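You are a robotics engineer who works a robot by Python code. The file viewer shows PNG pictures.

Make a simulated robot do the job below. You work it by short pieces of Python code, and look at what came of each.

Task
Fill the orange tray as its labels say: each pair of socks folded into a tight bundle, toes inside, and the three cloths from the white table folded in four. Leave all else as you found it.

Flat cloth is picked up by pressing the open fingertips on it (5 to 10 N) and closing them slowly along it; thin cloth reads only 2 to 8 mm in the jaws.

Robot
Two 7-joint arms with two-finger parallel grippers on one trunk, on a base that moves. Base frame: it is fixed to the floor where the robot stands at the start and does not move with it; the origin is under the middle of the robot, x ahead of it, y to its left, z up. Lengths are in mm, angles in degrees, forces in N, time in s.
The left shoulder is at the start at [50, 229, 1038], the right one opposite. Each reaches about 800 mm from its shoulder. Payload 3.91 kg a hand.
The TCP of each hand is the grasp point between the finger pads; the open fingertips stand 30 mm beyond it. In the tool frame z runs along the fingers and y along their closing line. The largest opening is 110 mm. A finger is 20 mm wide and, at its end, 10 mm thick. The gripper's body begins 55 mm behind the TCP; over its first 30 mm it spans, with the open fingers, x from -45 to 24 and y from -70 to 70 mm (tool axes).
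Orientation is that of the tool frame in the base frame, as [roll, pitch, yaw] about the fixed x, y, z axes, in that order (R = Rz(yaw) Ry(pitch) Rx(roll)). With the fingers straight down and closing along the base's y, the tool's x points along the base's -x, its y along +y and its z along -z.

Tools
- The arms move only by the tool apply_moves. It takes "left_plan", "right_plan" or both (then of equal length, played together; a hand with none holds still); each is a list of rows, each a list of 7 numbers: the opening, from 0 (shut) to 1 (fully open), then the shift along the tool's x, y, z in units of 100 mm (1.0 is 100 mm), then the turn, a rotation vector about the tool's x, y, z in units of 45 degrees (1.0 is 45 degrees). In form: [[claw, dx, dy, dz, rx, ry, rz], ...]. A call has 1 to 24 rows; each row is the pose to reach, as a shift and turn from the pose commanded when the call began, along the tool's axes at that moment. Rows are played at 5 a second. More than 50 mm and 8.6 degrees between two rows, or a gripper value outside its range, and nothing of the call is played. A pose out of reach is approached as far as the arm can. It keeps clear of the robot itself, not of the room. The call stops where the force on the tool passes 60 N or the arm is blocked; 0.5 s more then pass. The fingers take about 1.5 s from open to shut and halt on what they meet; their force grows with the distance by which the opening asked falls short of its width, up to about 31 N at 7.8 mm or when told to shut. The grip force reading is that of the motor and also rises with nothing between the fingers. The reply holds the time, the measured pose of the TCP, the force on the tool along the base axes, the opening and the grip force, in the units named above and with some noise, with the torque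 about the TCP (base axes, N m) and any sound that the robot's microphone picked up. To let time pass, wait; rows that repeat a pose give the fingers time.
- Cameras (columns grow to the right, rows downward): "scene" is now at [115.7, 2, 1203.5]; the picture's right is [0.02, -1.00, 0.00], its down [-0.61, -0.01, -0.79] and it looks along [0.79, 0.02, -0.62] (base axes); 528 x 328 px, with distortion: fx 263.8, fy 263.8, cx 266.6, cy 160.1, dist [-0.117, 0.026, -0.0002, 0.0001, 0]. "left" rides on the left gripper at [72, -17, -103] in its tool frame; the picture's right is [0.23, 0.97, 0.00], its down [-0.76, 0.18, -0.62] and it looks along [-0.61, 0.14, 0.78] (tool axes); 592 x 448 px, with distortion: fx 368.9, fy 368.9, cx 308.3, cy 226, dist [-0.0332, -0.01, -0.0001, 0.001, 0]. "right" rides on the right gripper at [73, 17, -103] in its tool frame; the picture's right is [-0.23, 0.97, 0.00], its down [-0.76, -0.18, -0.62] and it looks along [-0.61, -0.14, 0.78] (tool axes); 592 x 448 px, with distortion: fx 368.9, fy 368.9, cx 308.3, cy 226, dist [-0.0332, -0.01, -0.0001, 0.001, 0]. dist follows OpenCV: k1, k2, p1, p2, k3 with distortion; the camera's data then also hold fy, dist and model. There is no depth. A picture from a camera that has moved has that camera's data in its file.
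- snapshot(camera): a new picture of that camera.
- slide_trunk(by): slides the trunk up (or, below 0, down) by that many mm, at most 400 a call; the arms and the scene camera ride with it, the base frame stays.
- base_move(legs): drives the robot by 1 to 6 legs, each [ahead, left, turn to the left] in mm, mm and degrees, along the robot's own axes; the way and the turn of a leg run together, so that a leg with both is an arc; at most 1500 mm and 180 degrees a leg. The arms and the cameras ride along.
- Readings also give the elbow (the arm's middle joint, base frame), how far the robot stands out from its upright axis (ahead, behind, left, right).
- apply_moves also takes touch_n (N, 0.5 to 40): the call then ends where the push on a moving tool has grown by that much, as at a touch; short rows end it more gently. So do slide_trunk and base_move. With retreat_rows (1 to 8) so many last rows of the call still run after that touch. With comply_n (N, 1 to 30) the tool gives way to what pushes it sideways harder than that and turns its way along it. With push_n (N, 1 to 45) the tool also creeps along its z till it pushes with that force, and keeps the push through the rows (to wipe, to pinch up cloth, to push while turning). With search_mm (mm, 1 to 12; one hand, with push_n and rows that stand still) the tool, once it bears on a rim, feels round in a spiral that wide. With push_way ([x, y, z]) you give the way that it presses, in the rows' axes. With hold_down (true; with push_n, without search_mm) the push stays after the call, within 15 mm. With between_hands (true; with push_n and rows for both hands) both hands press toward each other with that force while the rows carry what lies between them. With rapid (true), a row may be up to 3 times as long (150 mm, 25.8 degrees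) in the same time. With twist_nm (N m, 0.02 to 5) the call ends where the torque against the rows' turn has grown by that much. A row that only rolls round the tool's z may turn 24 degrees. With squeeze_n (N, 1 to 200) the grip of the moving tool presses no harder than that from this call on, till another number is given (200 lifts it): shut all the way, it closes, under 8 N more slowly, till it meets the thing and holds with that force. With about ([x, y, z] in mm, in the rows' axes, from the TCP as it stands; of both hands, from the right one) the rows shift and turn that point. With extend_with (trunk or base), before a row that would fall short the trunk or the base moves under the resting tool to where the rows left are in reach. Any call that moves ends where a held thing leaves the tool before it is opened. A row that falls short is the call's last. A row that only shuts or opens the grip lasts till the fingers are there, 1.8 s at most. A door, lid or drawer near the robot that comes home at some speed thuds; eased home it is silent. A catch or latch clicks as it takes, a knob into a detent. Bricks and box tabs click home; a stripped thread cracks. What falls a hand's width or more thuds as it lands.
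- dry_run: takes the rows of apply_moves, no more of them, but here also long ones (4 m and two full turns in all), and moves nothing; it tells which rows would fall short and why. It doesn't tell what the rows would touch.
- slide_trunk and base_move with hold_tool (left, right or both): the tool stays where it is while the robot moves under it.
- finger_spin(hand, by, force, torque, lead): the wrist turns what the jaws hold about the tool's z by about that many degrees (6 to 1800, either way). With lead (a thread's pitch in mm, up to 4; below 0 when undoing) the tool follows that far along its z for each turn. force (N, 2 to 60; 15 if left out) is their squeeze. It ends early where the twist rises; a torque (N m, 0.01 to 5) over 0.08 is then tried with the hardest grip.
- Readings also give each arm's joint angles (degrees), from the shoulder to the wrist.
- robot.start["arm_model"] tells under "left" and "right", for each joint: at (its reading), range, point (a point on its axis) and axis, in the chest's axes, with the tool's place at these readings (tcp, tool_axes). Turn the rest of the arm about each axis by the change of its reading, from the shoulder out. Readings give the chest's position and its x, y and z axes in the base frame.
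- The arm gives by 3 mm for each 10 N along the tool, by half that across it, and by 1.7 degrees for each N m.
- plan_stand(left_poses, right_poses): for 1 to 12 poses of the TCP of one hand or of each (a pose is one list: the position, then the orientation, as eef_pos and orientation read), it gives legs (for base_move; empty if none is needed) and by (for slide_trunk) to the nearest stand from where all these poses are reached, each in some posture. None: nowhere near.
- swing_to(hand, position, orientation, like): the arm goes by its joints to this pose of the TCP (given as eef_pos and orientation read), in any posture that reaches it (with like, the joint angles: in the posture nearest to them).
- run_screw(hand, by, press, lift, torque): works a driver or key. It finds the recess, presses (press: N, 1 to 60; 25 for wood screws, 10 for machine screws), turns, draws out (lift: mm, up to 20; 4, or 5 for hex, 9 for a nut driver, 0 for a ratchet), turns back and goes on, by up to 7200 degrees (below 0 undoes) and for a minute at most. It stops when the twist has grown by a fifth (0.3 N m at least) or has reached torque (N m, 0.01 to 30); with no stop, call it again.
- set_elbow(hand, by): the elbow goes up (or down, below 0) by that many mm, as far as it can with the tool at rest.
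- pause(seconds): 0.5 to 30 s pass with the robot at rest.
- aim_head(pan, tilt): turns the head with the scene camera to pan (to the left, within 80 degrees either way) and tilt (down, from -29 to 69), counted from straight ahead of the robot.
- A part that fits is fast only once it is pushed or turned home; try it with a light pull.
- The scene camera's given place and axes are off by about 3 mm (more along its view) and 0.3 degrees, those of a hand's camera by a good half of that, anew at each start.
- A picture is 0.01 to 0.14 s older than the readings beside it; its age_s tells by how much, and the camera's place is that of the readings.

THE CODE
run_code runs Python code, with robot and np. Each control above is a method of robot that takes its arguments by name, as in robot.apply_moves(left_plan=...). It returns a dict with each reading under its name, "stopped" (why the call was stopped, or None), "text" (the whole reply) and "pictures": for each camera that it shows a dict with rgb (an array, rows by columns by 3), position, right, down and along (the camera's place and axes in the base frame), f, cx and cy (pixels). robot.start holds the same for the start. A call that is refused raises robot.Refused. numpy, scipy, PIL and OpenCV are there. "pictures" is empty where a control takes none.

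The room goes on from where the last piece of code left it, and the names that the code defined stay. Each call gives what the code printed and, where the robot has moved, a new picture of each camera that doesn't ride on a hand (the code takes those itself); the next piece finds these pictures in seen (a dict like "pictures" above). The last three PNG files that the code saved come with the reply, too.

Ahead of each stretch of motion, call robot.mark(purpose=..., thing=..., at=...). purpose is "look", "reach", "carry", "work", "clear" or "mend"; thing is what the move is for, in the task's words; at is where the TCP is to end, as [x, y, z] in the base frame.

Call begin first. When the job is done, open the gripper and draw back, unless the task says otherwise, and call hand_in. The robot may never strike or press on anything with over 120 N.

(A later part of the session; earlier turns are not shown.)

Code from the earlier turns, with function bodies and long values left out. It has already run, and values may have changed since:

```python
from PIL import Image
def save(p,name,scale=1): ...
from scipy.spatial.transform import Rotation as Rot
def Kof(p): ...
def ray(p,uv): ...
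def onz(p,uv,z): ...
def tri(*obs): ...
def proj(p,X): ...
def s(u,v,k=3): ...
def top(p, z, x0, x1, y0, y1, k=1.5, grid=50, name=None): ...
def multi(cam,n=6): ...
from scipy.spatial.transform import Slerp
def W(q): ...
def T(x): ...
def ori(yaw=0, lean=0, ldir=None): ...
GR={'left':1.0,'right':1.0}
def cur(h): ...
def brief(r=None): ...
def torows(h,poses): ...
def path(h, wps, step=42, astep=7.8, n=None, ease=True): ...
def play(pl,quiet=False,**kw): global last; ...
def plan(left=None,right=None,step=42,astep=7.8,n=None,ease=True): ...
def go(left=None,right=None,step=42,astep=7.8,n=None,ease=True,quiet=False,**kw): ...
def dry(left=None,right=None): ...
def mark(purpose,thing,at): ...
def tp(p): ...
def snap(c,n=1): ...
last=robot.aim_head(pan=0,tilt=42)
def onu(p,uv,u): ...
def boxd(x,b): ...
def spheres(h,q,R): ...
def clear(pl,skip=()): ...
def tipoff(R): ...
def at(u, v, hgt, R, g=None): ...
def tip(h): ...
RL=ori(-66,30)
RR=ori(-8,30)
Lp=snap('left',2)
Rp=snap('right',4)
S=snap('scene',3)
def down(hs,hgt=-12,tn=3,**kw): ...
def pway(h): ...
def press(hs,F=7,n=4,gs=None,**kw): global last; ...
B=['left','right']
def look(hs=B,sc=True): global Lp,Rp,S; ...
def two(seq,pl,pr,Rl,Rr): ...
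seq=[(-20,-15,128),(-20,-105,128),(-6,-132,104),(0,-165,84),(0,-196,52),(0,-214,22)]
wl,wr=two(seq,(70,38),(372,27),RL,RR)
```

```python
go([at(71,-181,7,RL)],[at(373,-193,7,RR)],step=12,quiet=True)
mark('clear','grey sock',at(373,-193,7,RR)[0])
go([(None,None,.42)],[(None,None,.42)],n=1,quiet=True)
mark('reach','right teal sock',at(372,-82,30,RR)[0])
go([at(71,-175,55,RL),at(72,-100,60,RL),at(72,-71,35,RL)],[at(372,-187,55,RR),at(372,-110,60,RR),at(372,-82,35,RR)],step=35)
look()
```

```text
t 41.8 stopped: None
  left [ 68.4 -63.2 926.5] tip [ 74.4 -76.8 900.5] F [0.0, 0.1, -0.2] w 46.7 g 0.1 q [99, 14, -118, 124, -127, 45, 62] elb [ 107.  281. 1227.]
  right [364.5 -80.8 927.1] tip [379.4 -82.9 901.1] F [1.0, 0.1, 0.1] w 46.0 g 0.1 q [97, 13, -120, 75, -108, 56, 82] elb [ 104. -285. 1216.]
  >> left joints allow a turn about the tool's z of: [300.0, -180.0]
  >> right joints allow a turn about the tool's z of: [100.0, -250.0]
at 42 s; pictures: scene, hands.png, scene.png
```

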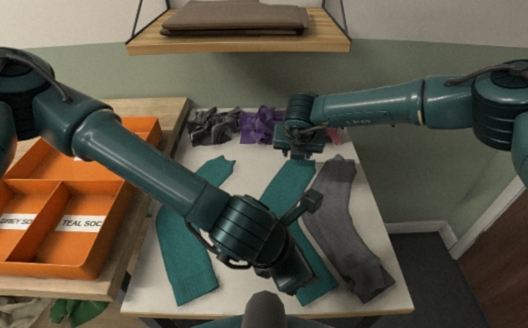

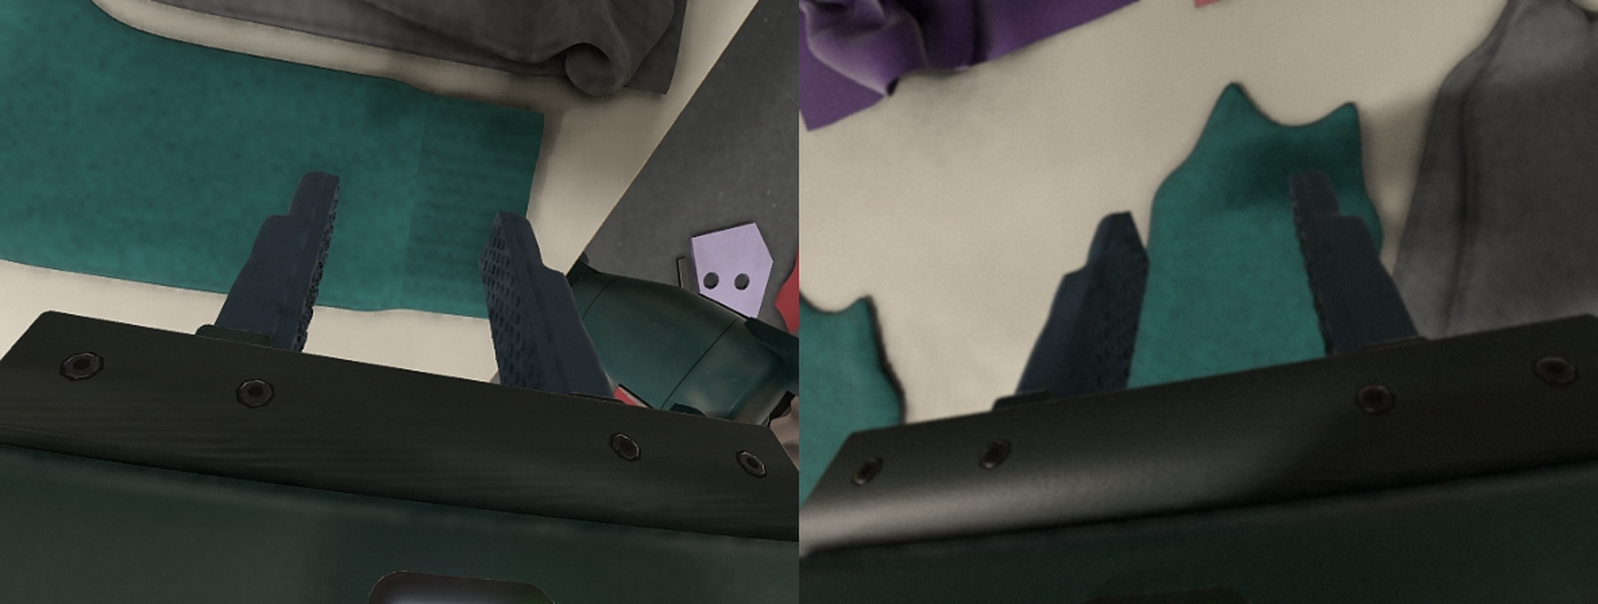

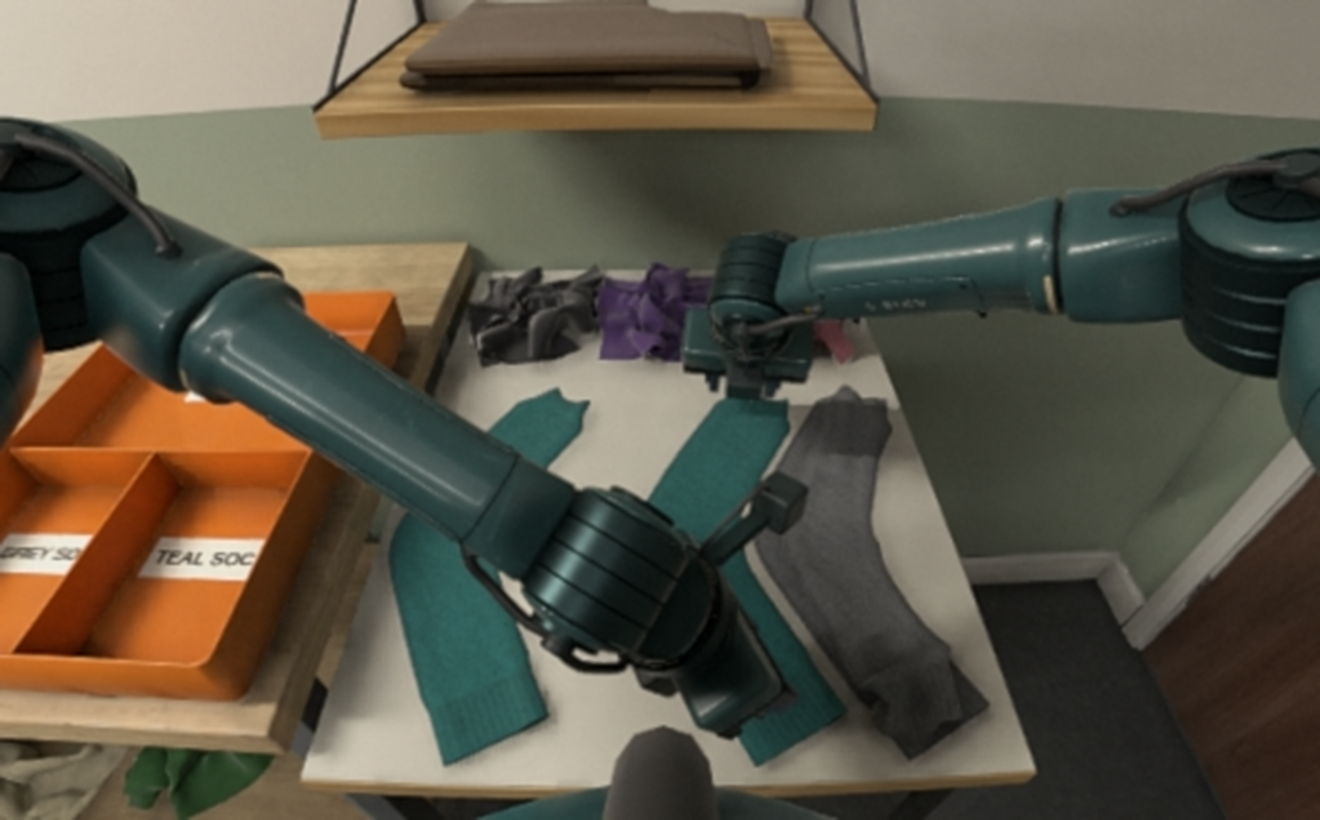

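```python
RR=ori(22,30)
wl=[at(64,110,40,RL,.32),at(63,141,12,RL,.32)];wr=[at(372,105,40,RR,.32),at(374,136,12,RR,.32)]
print(clear(plan(wl,wr)));dry(wl+[at(63,141,0,RL)],wr+[at(374,136,0,RR)])
```

```text
{'l:tray': (45, 6), 'l:bench': (52, 6), 'l:table': (67, 6), 'r:table': (67, 6)}
every row is in reach
at 42 s; pictures: scene
```

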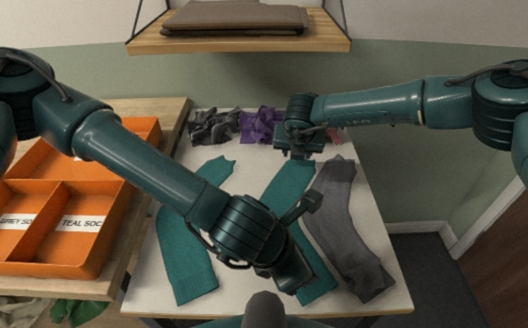

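```python
mark('reach','left teal sock',at(374,136,0,RR)[0])
go(wl,wr,quiet=True)
down(B,quiet=True); print(tip('left'),tip('right'))
press(B,gs=[1,1,1,.65,.3,0,0])
look(sc=False)
```

```text
t 45.1 stopped: stopped in row 4 (right hand): the force on the tool changed by as much as was asked; the commanded pose now lies on the row's line, as far along as the tool got
  left [ 59.  148.7 891.9] tip [ 65.1 134.9 866. ] F [-0.2, -0.2, 1.5] w 35.7 g 0.1 q [92, 65, -126, 138, -127, 38, 20] elb [ -49.  501. 1180.]
  right [365.6 133.4 892.3] tip [379.5 139.  866.3] F [0.5, 0.3, 1.5] w 34.6 g 0.0 q [82, -19, -112, 34, -97, 48, 40] elb [  85. -116. 1141.]
  >> left joints allow a turn about the tool's z of: [210.0, -160.0]
  >> right joints allow a turn about the tool's z of: [130.0, -210.0]
  >> stopped in row 4 (right hand): the force on the tool changed by as much as was asked; the commanded pose now lies on the row's line, as far along as the tool got
[ 6.22865818e+01  1.41246600e+02 -5.23641407e-02] [3.73093361e+02 1.36410024e+02 3.05235225e-01]
t 47.8 stopped: None
  left [ 58.5 147.4 891.6] tip [ 64.7 133.6 865.7] F [-0.4, -0.1, 7.2] w 3.4 g 30.7 q [91, 65, -125, 138, -127, 38, 20] elb [ -48.  502. 1178.]
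  right [365.5 133.3 891.9] tip [379.4 139.  865.9] F [0.2, -0.3, 7.2] w 3.4 g 31.3 q [82, -18, -112, 34, -97, 48, 39] elb [  84. -116. 1140.]
  >> left joints allow a turn about the tool's z of: [210.0, -160.0]
  >> right joints allow a turn about the tool's z of: [130.0, -210.0]
at 48 s; pictures: scene, hands.png
```

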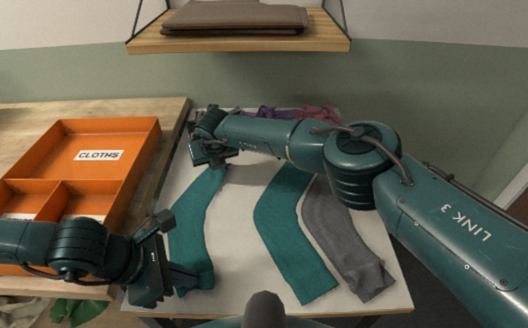

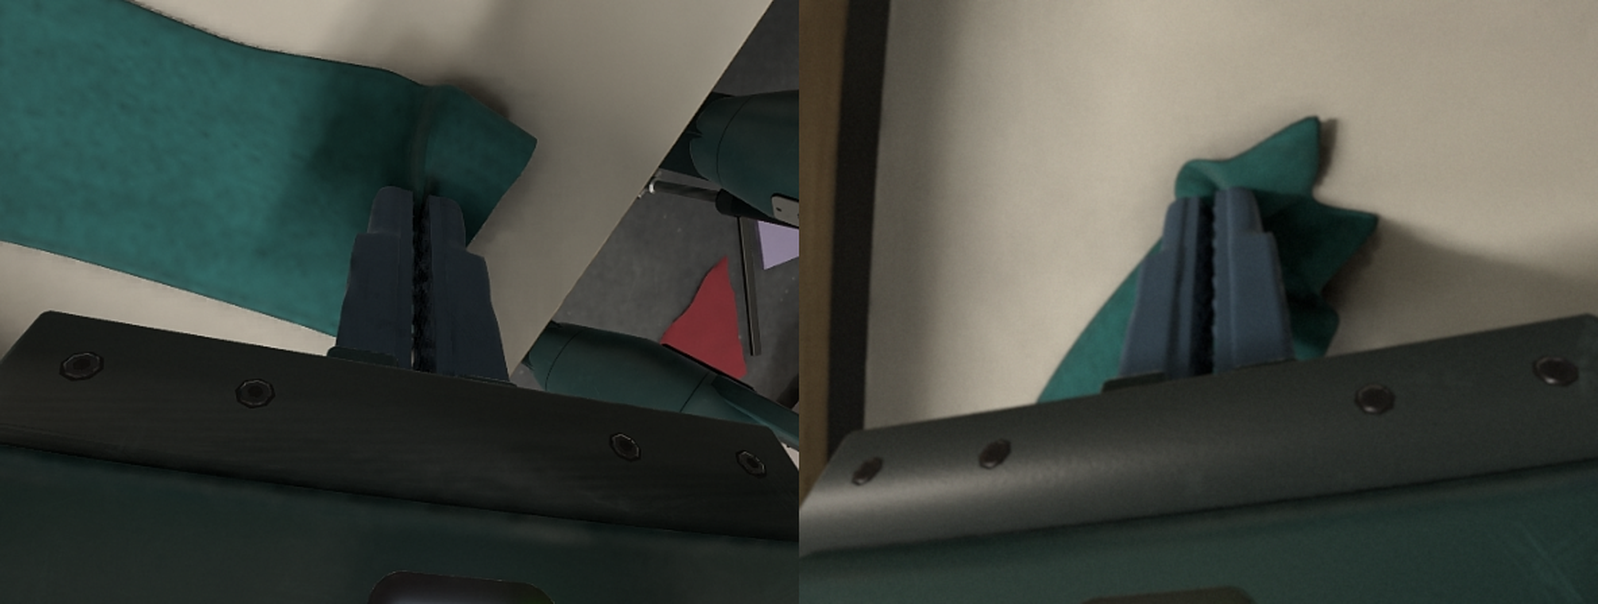

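```python
seq=[(-8,5,60),(-20,-25,125),(-20,-105,125),(-6,-132,104),(-2,-165,84),(-3,-196,52),(-4,-214,24),(0,-220,7)]
wl,wr=two(seq,(61,141),(373,136),RL,RR)
print(clear(plan(wl,wr,step=25)))
mark('carry','teal sock onto its mate',wr[-1][0])
go(wl,wr,step=25)
look()
```

```text
{'l:tray': (44, 0), 'l:bench': (51, 0), 'l:table': (62, 16), 'r:shelf': (9, 8), 'r:table': (62, 16)}
t 48.9 stopped: None
  left [ 53.  153.2 940.8] tip [ 59.1 139.5 914.8] F [0.2, 0.1, -0.4] w 3.0 g 31.4 q [96, 71, -119, 144, -115, 45, 13] elb [ -76.  515. 1190.]
  right [358.1 138.1 948.1] tip [371.8 143.5 922. ] F [0.5, -0.2, -0.1] w 3.4 g 30.5 q [90, -16, -110, 43, -96, 53, 43] elb [  93. -130. 1179.]
  >> left hand out of reach, approached as far as the arm can: row 3 (row 3: joint 4 at its end (1 is at the shoulder); short by 8.0 mm and 0.0 degrees)
  >> left joints allow a turn about the tool's z of: [190.0, -160.0]
  >> right joints allow a turn about the tool's z of: [130.0, -210.0]
at 49 s; pictures: scene, hands.png, scene.png
```

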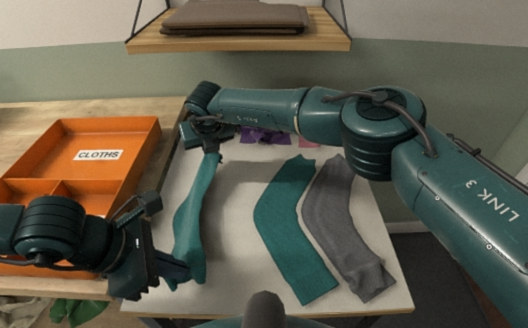

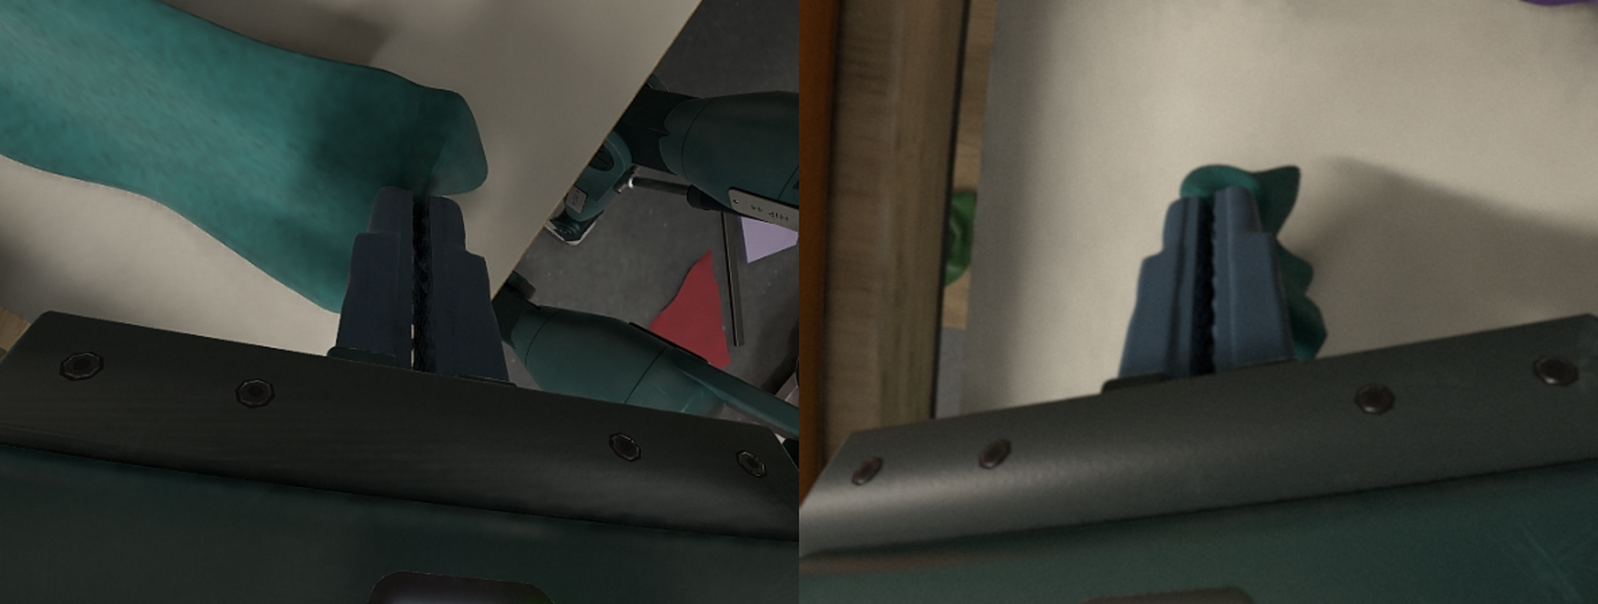

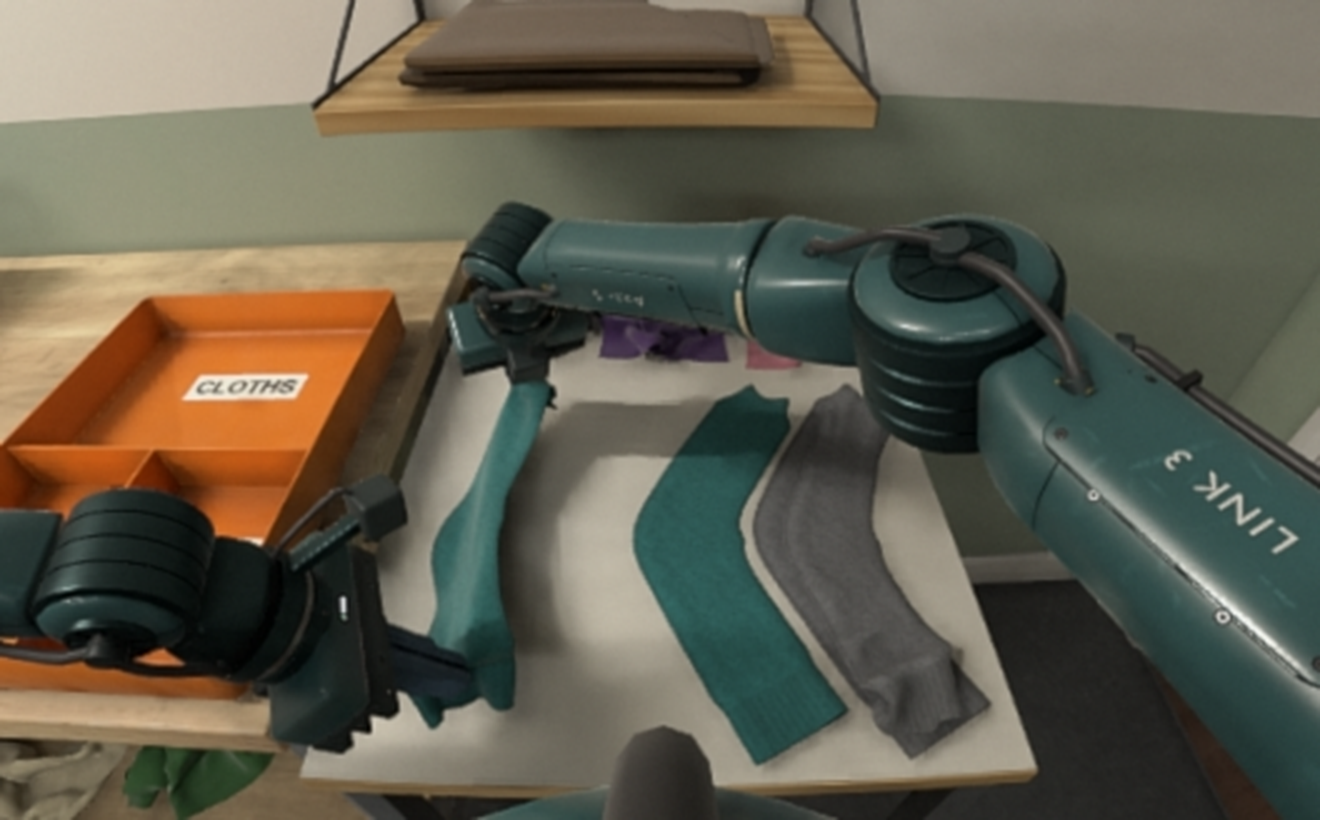

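```python
def drypl(pl):
    n=len(next(iter(pl.values()))); idx=np.unique(np.linspace(0,n-1,min(n,24)).round().astype(int))
    return robot.dry_run(**{h+'_plan':torows(h,[ps[i] for i in idx]) for h,ps in pl.items()})['text']
def play(pl,quiet=False,check=True,**kw):
    global last
    if check:
        t=drypl(pl)
        if 'every row is in reach' not in t: raise Exception(t)
    n=len(next(iter(pl.values()))); nc=int(np.ceil(n/24)); b=np.linspace(0,n,nc+1).round().astype(int)
    for i in range(nc):
        a={h+'_plan':torows(h,ps[b[i]:b[i+1]]) for h,ps in pl.items()}
        last=robot.apply_moves(**a,**kw)
        for h,ps in pl.items(): GR[h]=ps[b[i+1]-1][2]
        if 'out of reach' in last['text']: brief(); raise Exception('fell short')
        if last['stopped']:
            if 'touch_n' in kw: break
            brief(); raise Exception('stopped')
    if not quiet: brief()
    return last
def brief(r=None):
    r=r or last
    print('t',r['clock'],'stopped:',r['stopped'])
    for h in ('left','right'):
        print(' ',h,'tip',tip(h).round(1),'F',r[h+'_force'],'w',r[h+'_width'],'g',r[h+'_grip_force'],'q',np.round(r[h+'_joint angles']).astype(int).tolist(),'elb',T(r[h+'_elbow']).round())
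    known=('clock','left_','right_','trunk','robot x','stands','chest','head','left joints allow','right joints allow','stopped in')
    for l in r['text'].split('\n'):
        if not l.startswith(known): print('  >>',l)
seq=[(-12,-45,100),(-20,-105,122),(-6,-132,104),(-2,-165,84),(-3,-196,52),(-4,-214,24),(0,-220,7)]
RL=ori(-66,18)
wl,wr=two(seq,(61,141),(373,136),RL,RR)
print(clear(plan(wl,wr,step=25)))
go(wl,wr,step=25)
look()
```

```text
{'l:tray': (64, 0), 'r:shelf': (11, 5), 'r:table': (62, 13)}
Traceback (most recent call last):
  File "code20", line 33, in <module>
    go(wl,wr,step=25)
    ~~^^^^^^^^^^^^^^^
  File "code5", line 62, in go
    return play(plan(left,right,step,astep,n,ease),quiet=quiet,**kw)
  File "code20", line 9, in play
    if 'every row is in reach' not in t: raise Exception(t)
                                         ^^^^^^^^^^^^^^^^^^
Exception: left hand would fall short: row 2 (row 2: joint 4 at its end (1 is at the shoulder); short by 25.0 mm and 4.0 degrees; another posture of the arm reaches the last pose; with extend_with the robot looks for a place from which the rows are in reach)
at 49 s; pictures: scene
```

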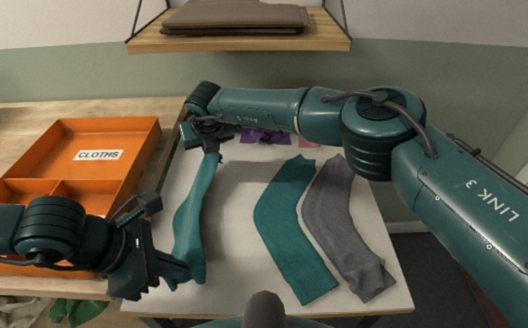

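```python
seq=[(-4,-50,58),(-6,-95,100),(-6,-128,102),(-2,-165,82),(-3,-196,52),(-4,-214,24),(0,-220,7)]
wl,wr=two(seq,(61,141),(373,136),RL,RR)
print(clear(plan(wl,wr,step=25)))
go(wl,wr,step=25)
look()
```

```text
{'l:tray': (65, 0), 'r:shelf': (20, 5), 'r:table': (62, 12)}
t 52.1 stopped: None
  left tip [ 59.4 -78.7   6.1] F [0.2, 0.0, 0.6] w 3.0 g 30.9 q [90, 8, -111, 116, -114, 58, 50] elb [ 112.  250. 1180.]
  right tip [372.8 -84.    5.7] F [0.5, -0.2, 1.3] w 3.4 g 30.4 q [91, 21, -117, 76, -105, 40, 44] elb [  94. -327. 1186.]
at 52 s; pictures: scene, hands.png, scene.png
```

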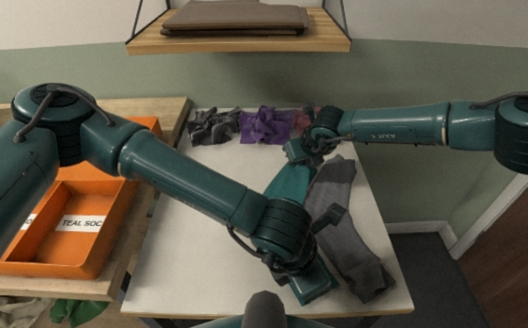

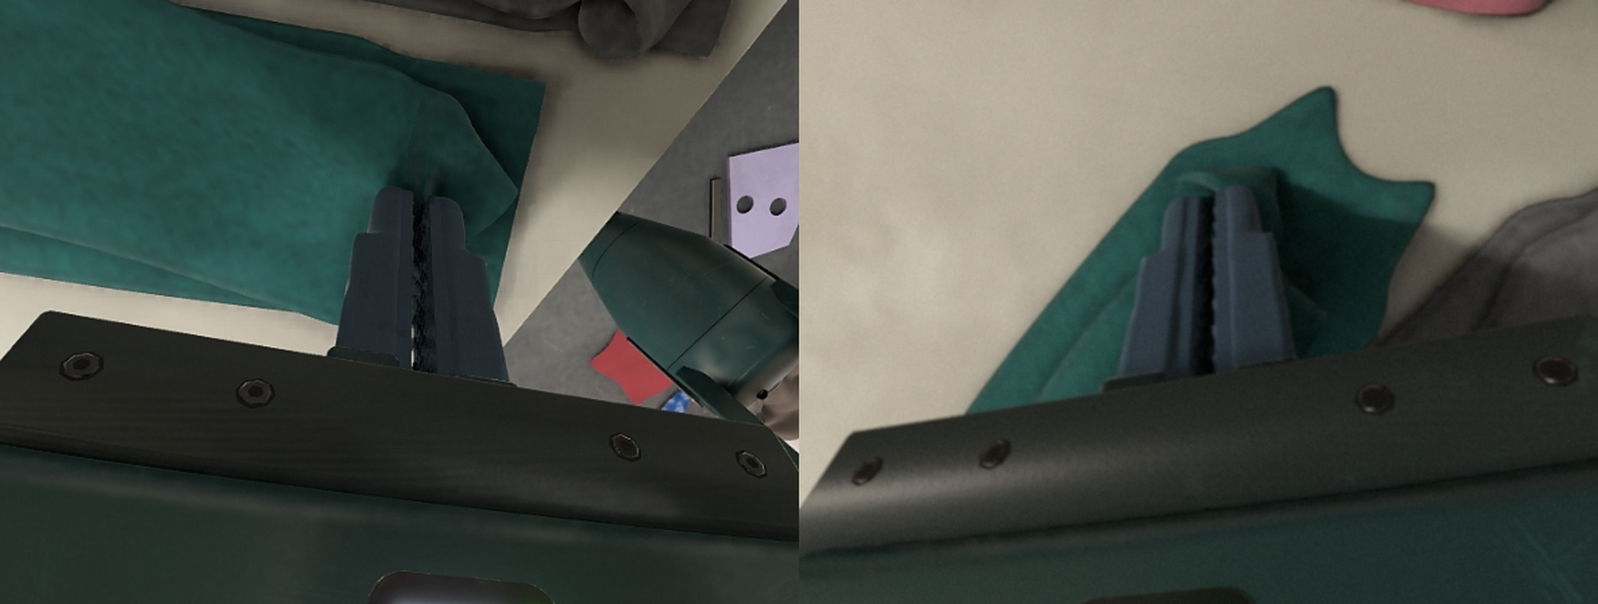

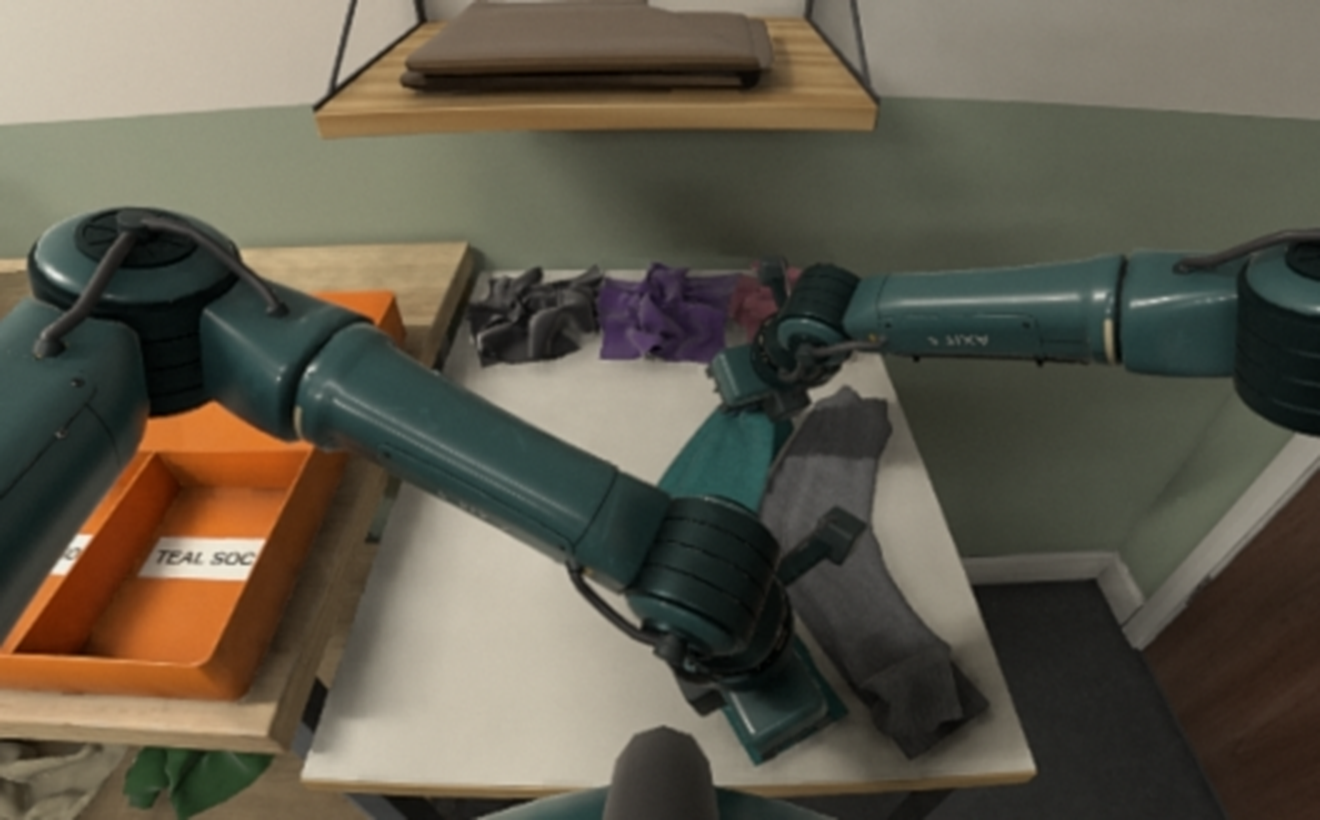

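```python
mark('clear','teal sock',at(373,-84,30,RR)[0])
go([(None,None,.36)],[(None,None,.36)],n=1,quiet=True)
mark('reach','toes of the teal pair',at(368,-85,0,RR)[0])
RR=ori(-15,28)
go([at(60,-80,45,RL,.45)],[at(372,-84,35,ori(10,30),.5),at(368,-85,35,RR,.58)],quiet=True)
look()
top(Rp,868,250,460,-200,30,k=4,grid=20,name='top.png');
```

```text
at 54 s; pictures: scene, hands.png, scene.png, top.png
```

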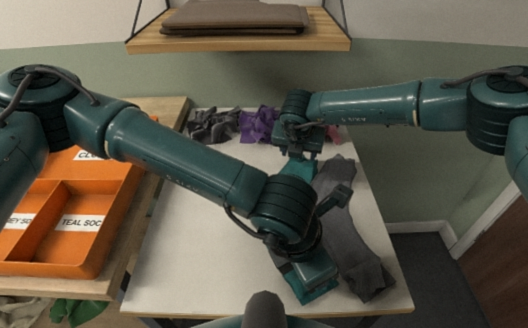

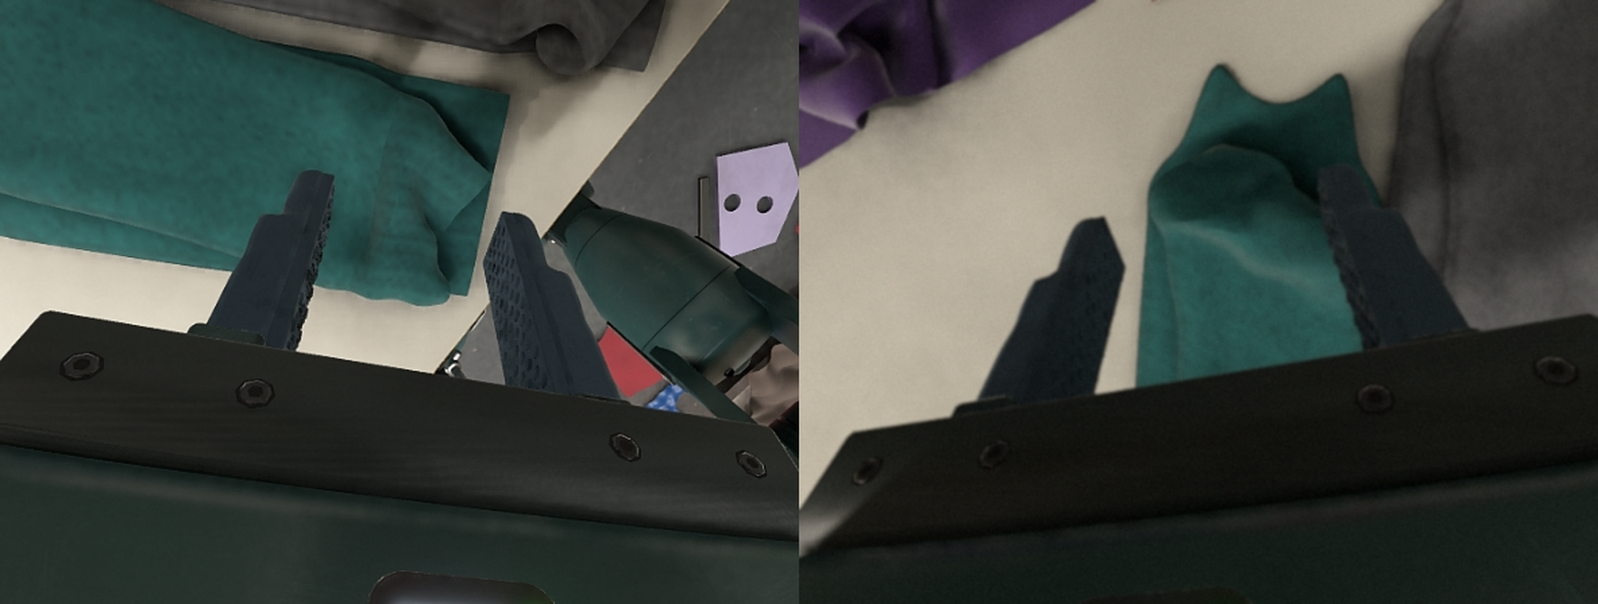

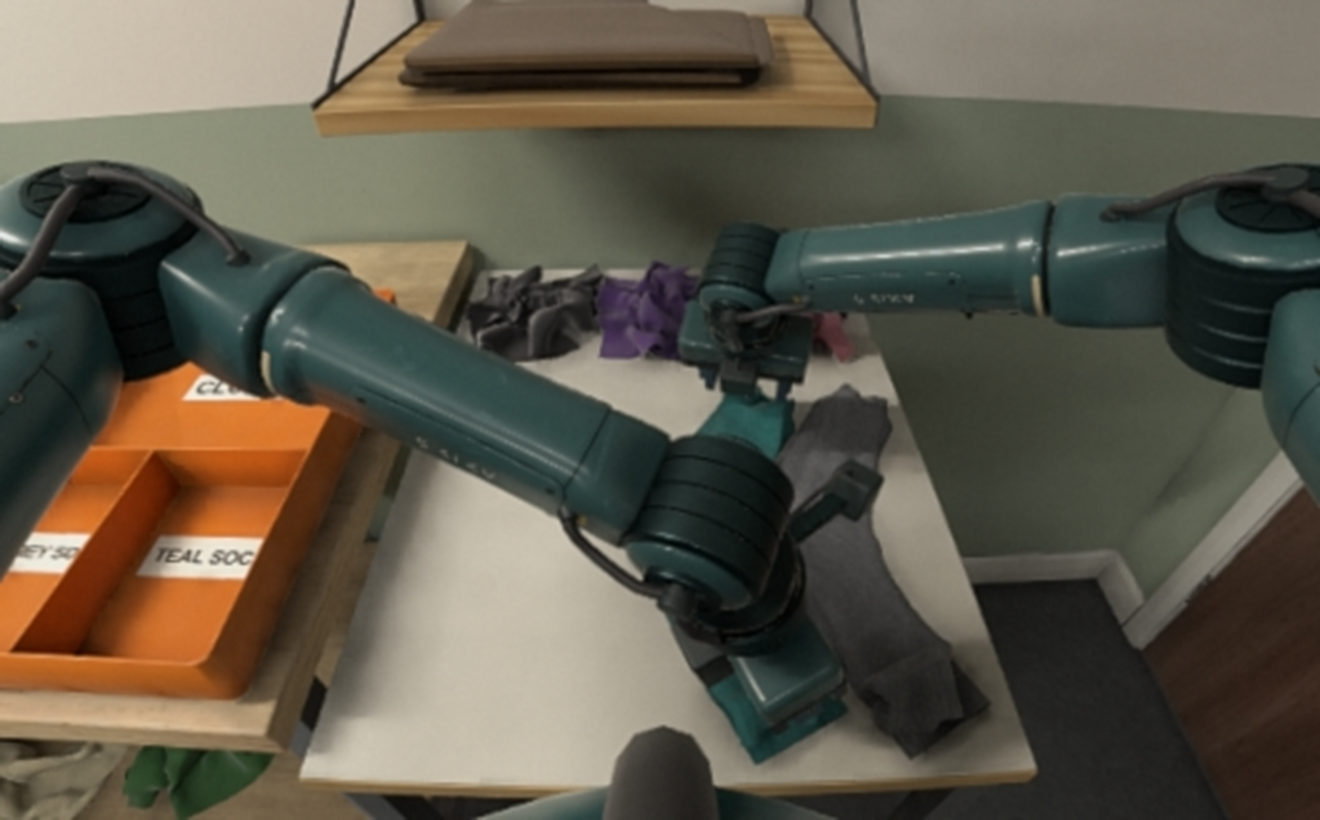

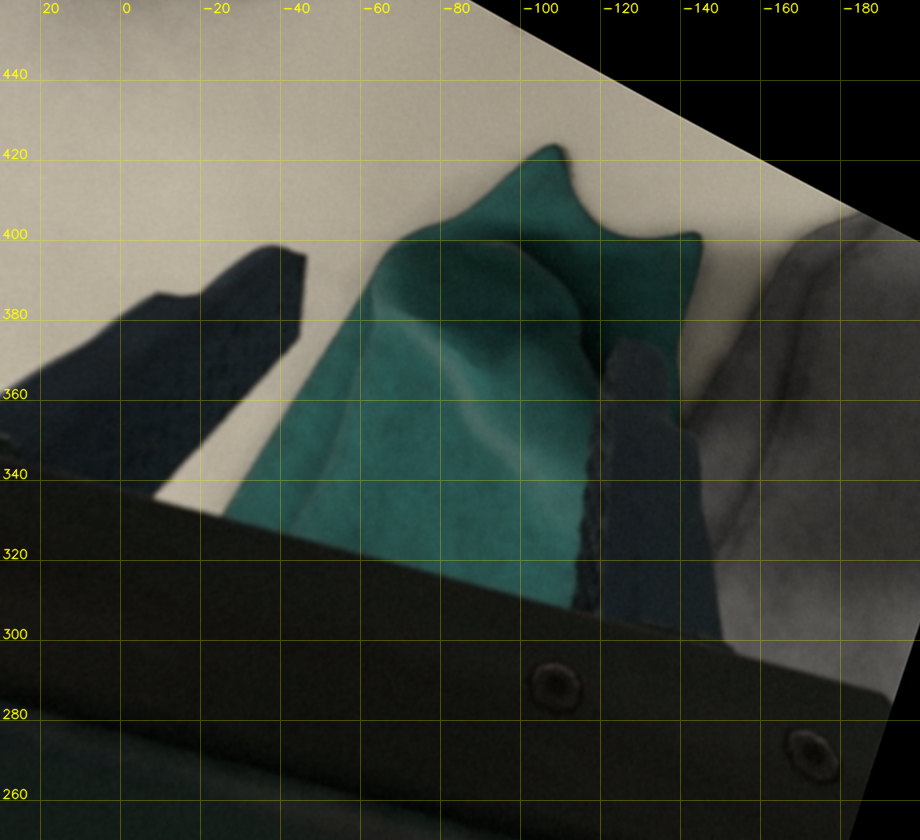

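```python
go([at(110,150,130,ori(-66,10),.45)],[at(371,-95,22,RR,.55)],quiet=True)
down(['right'],quiet=True);print(tip('right'))
press(['right'],F=8,gs=[1,1,1,.75,.5,.25,0,0])
look(['right'],sc=False)
```

```text
[371.32189009 -95.18708424   2.48053059]
t 65.6 stopped: None
  left tip [108.9 149.8 129.4] F [-0.3, 0.1, -0.2] w 49.0 g 0.2 q [109, 52, -106, 129, -83, 72, 9] elb [   0.  461. 1248.]
  right tip [371.2 -95.1   1.2] F [0.3, -0.7, 7.7] w 7.6 g 8.0 q [91, 12, -118, 71, -110, 58, 85] elb [ 105. -282. 1185.]
at 66 s; pictures: scene, hands.png
```

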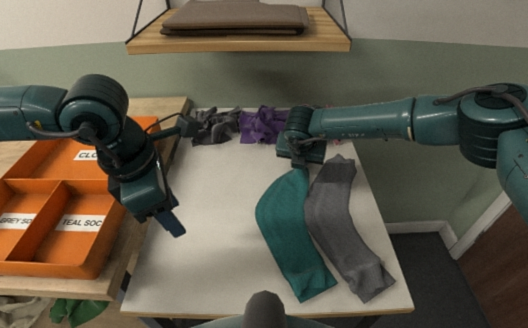

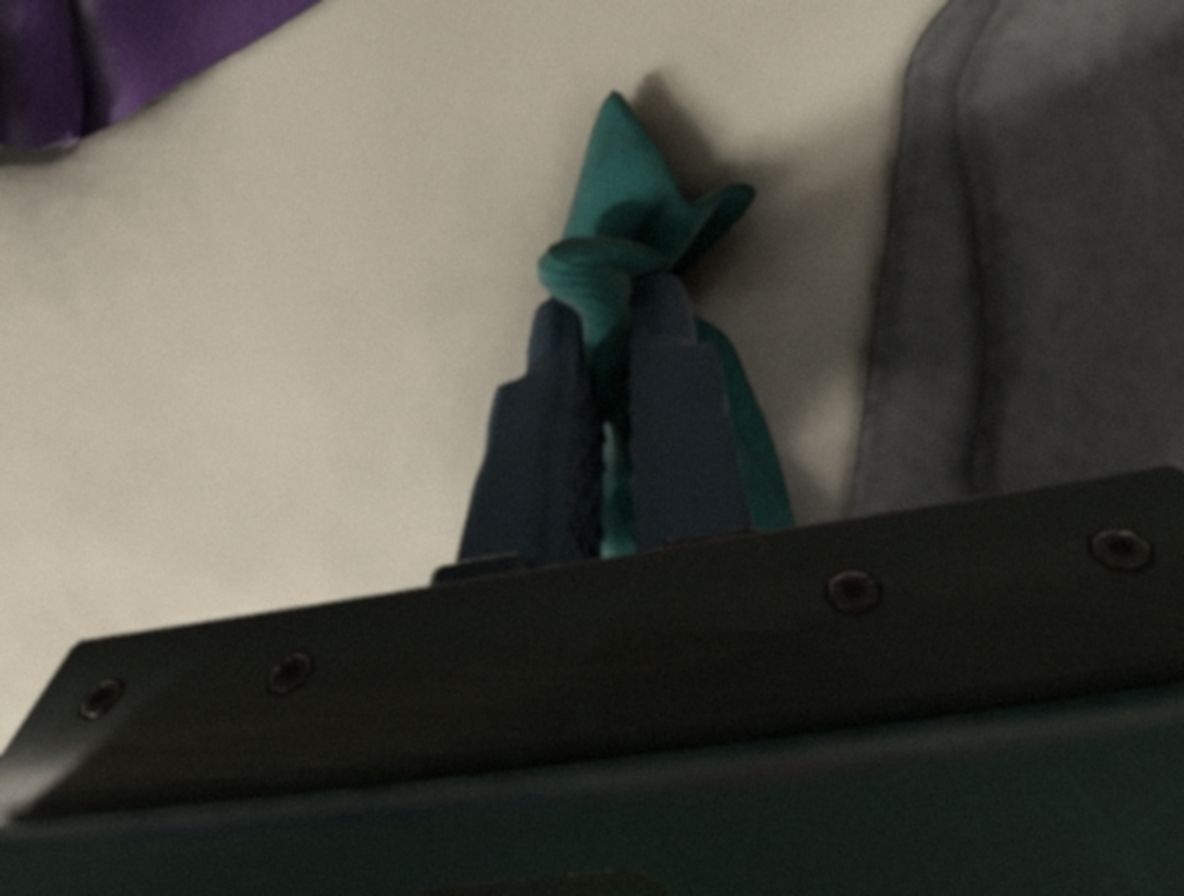

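```python
def arc(p0,p1,H,R0_,R1_,h0=0,h1=10,n=8):
    sl=Slerp([0,1],Rot.concatenate([R0_,R1_])); out=[]
    for t in np.linspace(0,1,n+1)[1:]:
        f=(1-np.cos(np.pi*t))/2; f=.7*f+.3*t
        p=np.array(p0[:2])*(1-f)+np.array(p1[:2])*f
        out.append(at(p[0],p[1],h0*(1-t)+h1*t+H*np.sin(np.pi*t),sl(t)))
    return out
w=arc(tip('right'),(250,-39),52,RR,ori(-20,32),h1=20)
print(clear(plan(None,w)))
mark('work','fold the teal toes in',w[-1][0])
go(None,w,step=18)
look(['right'])
```

```text
{'hands': (43, 4)}
t 68.3 stopped: None
  left tip [109.5 149.8 129.1] F [-0.3, 0.0, -0.2] w 49.0 g 0.2 q [109, 52, -106, 129, -83, 72, 9] elb [   0.  461. 1248.]
  right tip [250.4 -38.5  16.3] F [1.6, 0.3, 1.5] w 7.2 g 7.3 q [96, 9, -119, 97, -119, 74, 118] elb [ 107. -264. 1211.]
at 69 s; pictures: scene, hands.png, scene.png
```

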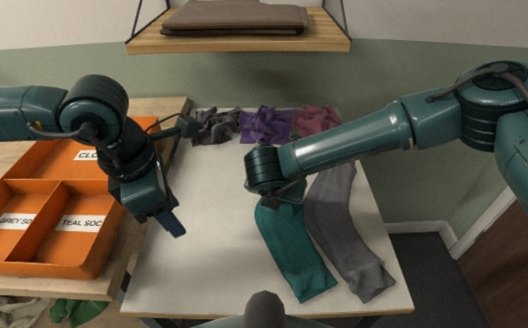

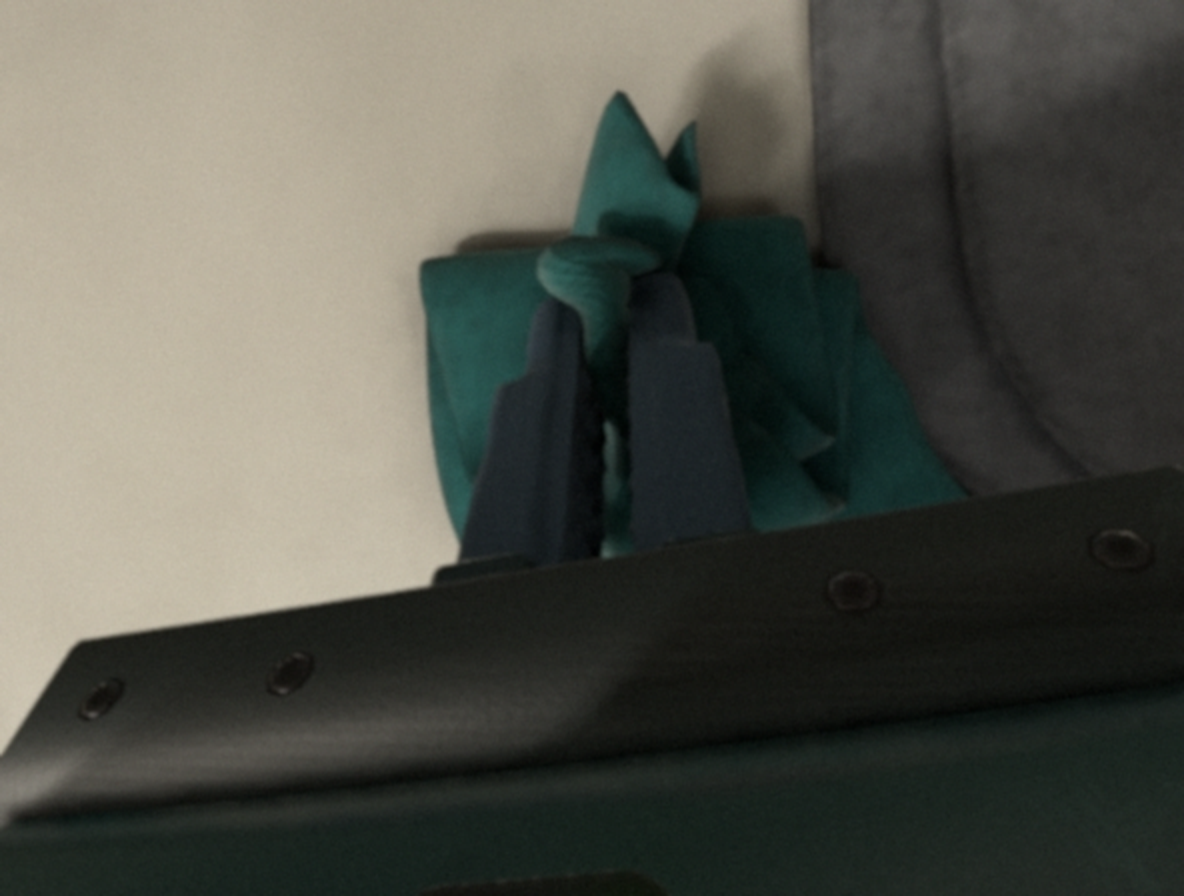

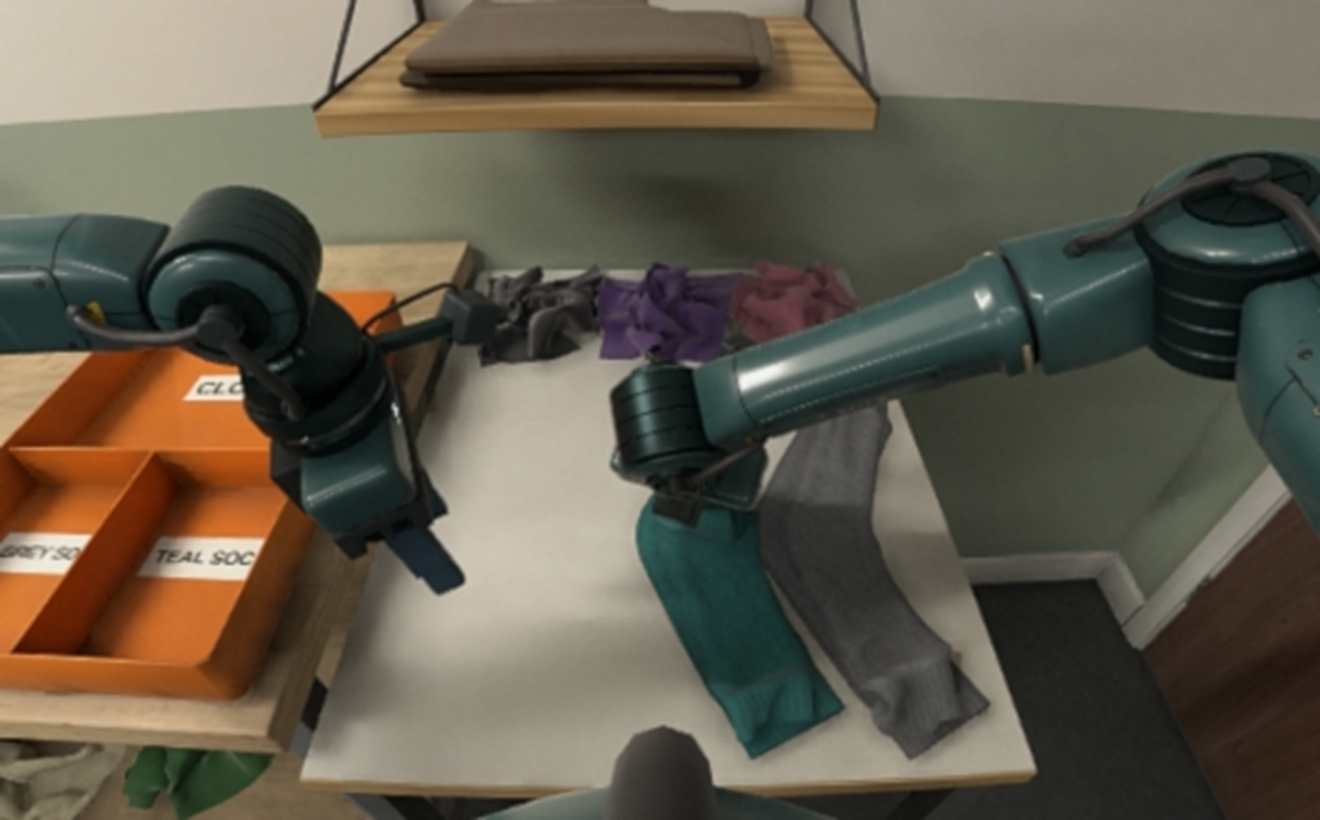

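```python
top(Rp,872,180,360,-130,70,k=4,grid=20,name='top0.png');
RR=ori(3,30)
w=[at(236,-35,34,ori(-12,31)),at(212,-29,34,ori(-2,30)),at(203,-28,22,RR)]
wl=[at(110,175,140,ori(-66,10))]
print(clear(plan(wl,w)))
mark('work','fold the teal toes in',w[-1][0])
go(wl,w,step=14)
look(['right'],sc=False)
top(Rp,875,130,310,-130,70,k=4,grid=20,name='top.png');
```

```text
{'hands': (53, 0)}
t 70.1 stopped: None
  left tip [110.2 175.2 140.1] F [-0.2, -0.1, -0.2] w 49.0 g 0.0 q [110, 58, -106, 129, -81, 75, 4] elb [ -22.  479. 1244.]
  right tip [203.1 -27.5  21.3] F [1.3, 0.0, 0.5] w 7.2 g 7.3 q [100, 14, -121, 112, -125, 66, 107] elb [ 101. -292. 1227.]
at 70 s; pictures: scene, top0.png, hands.png, top.png
```

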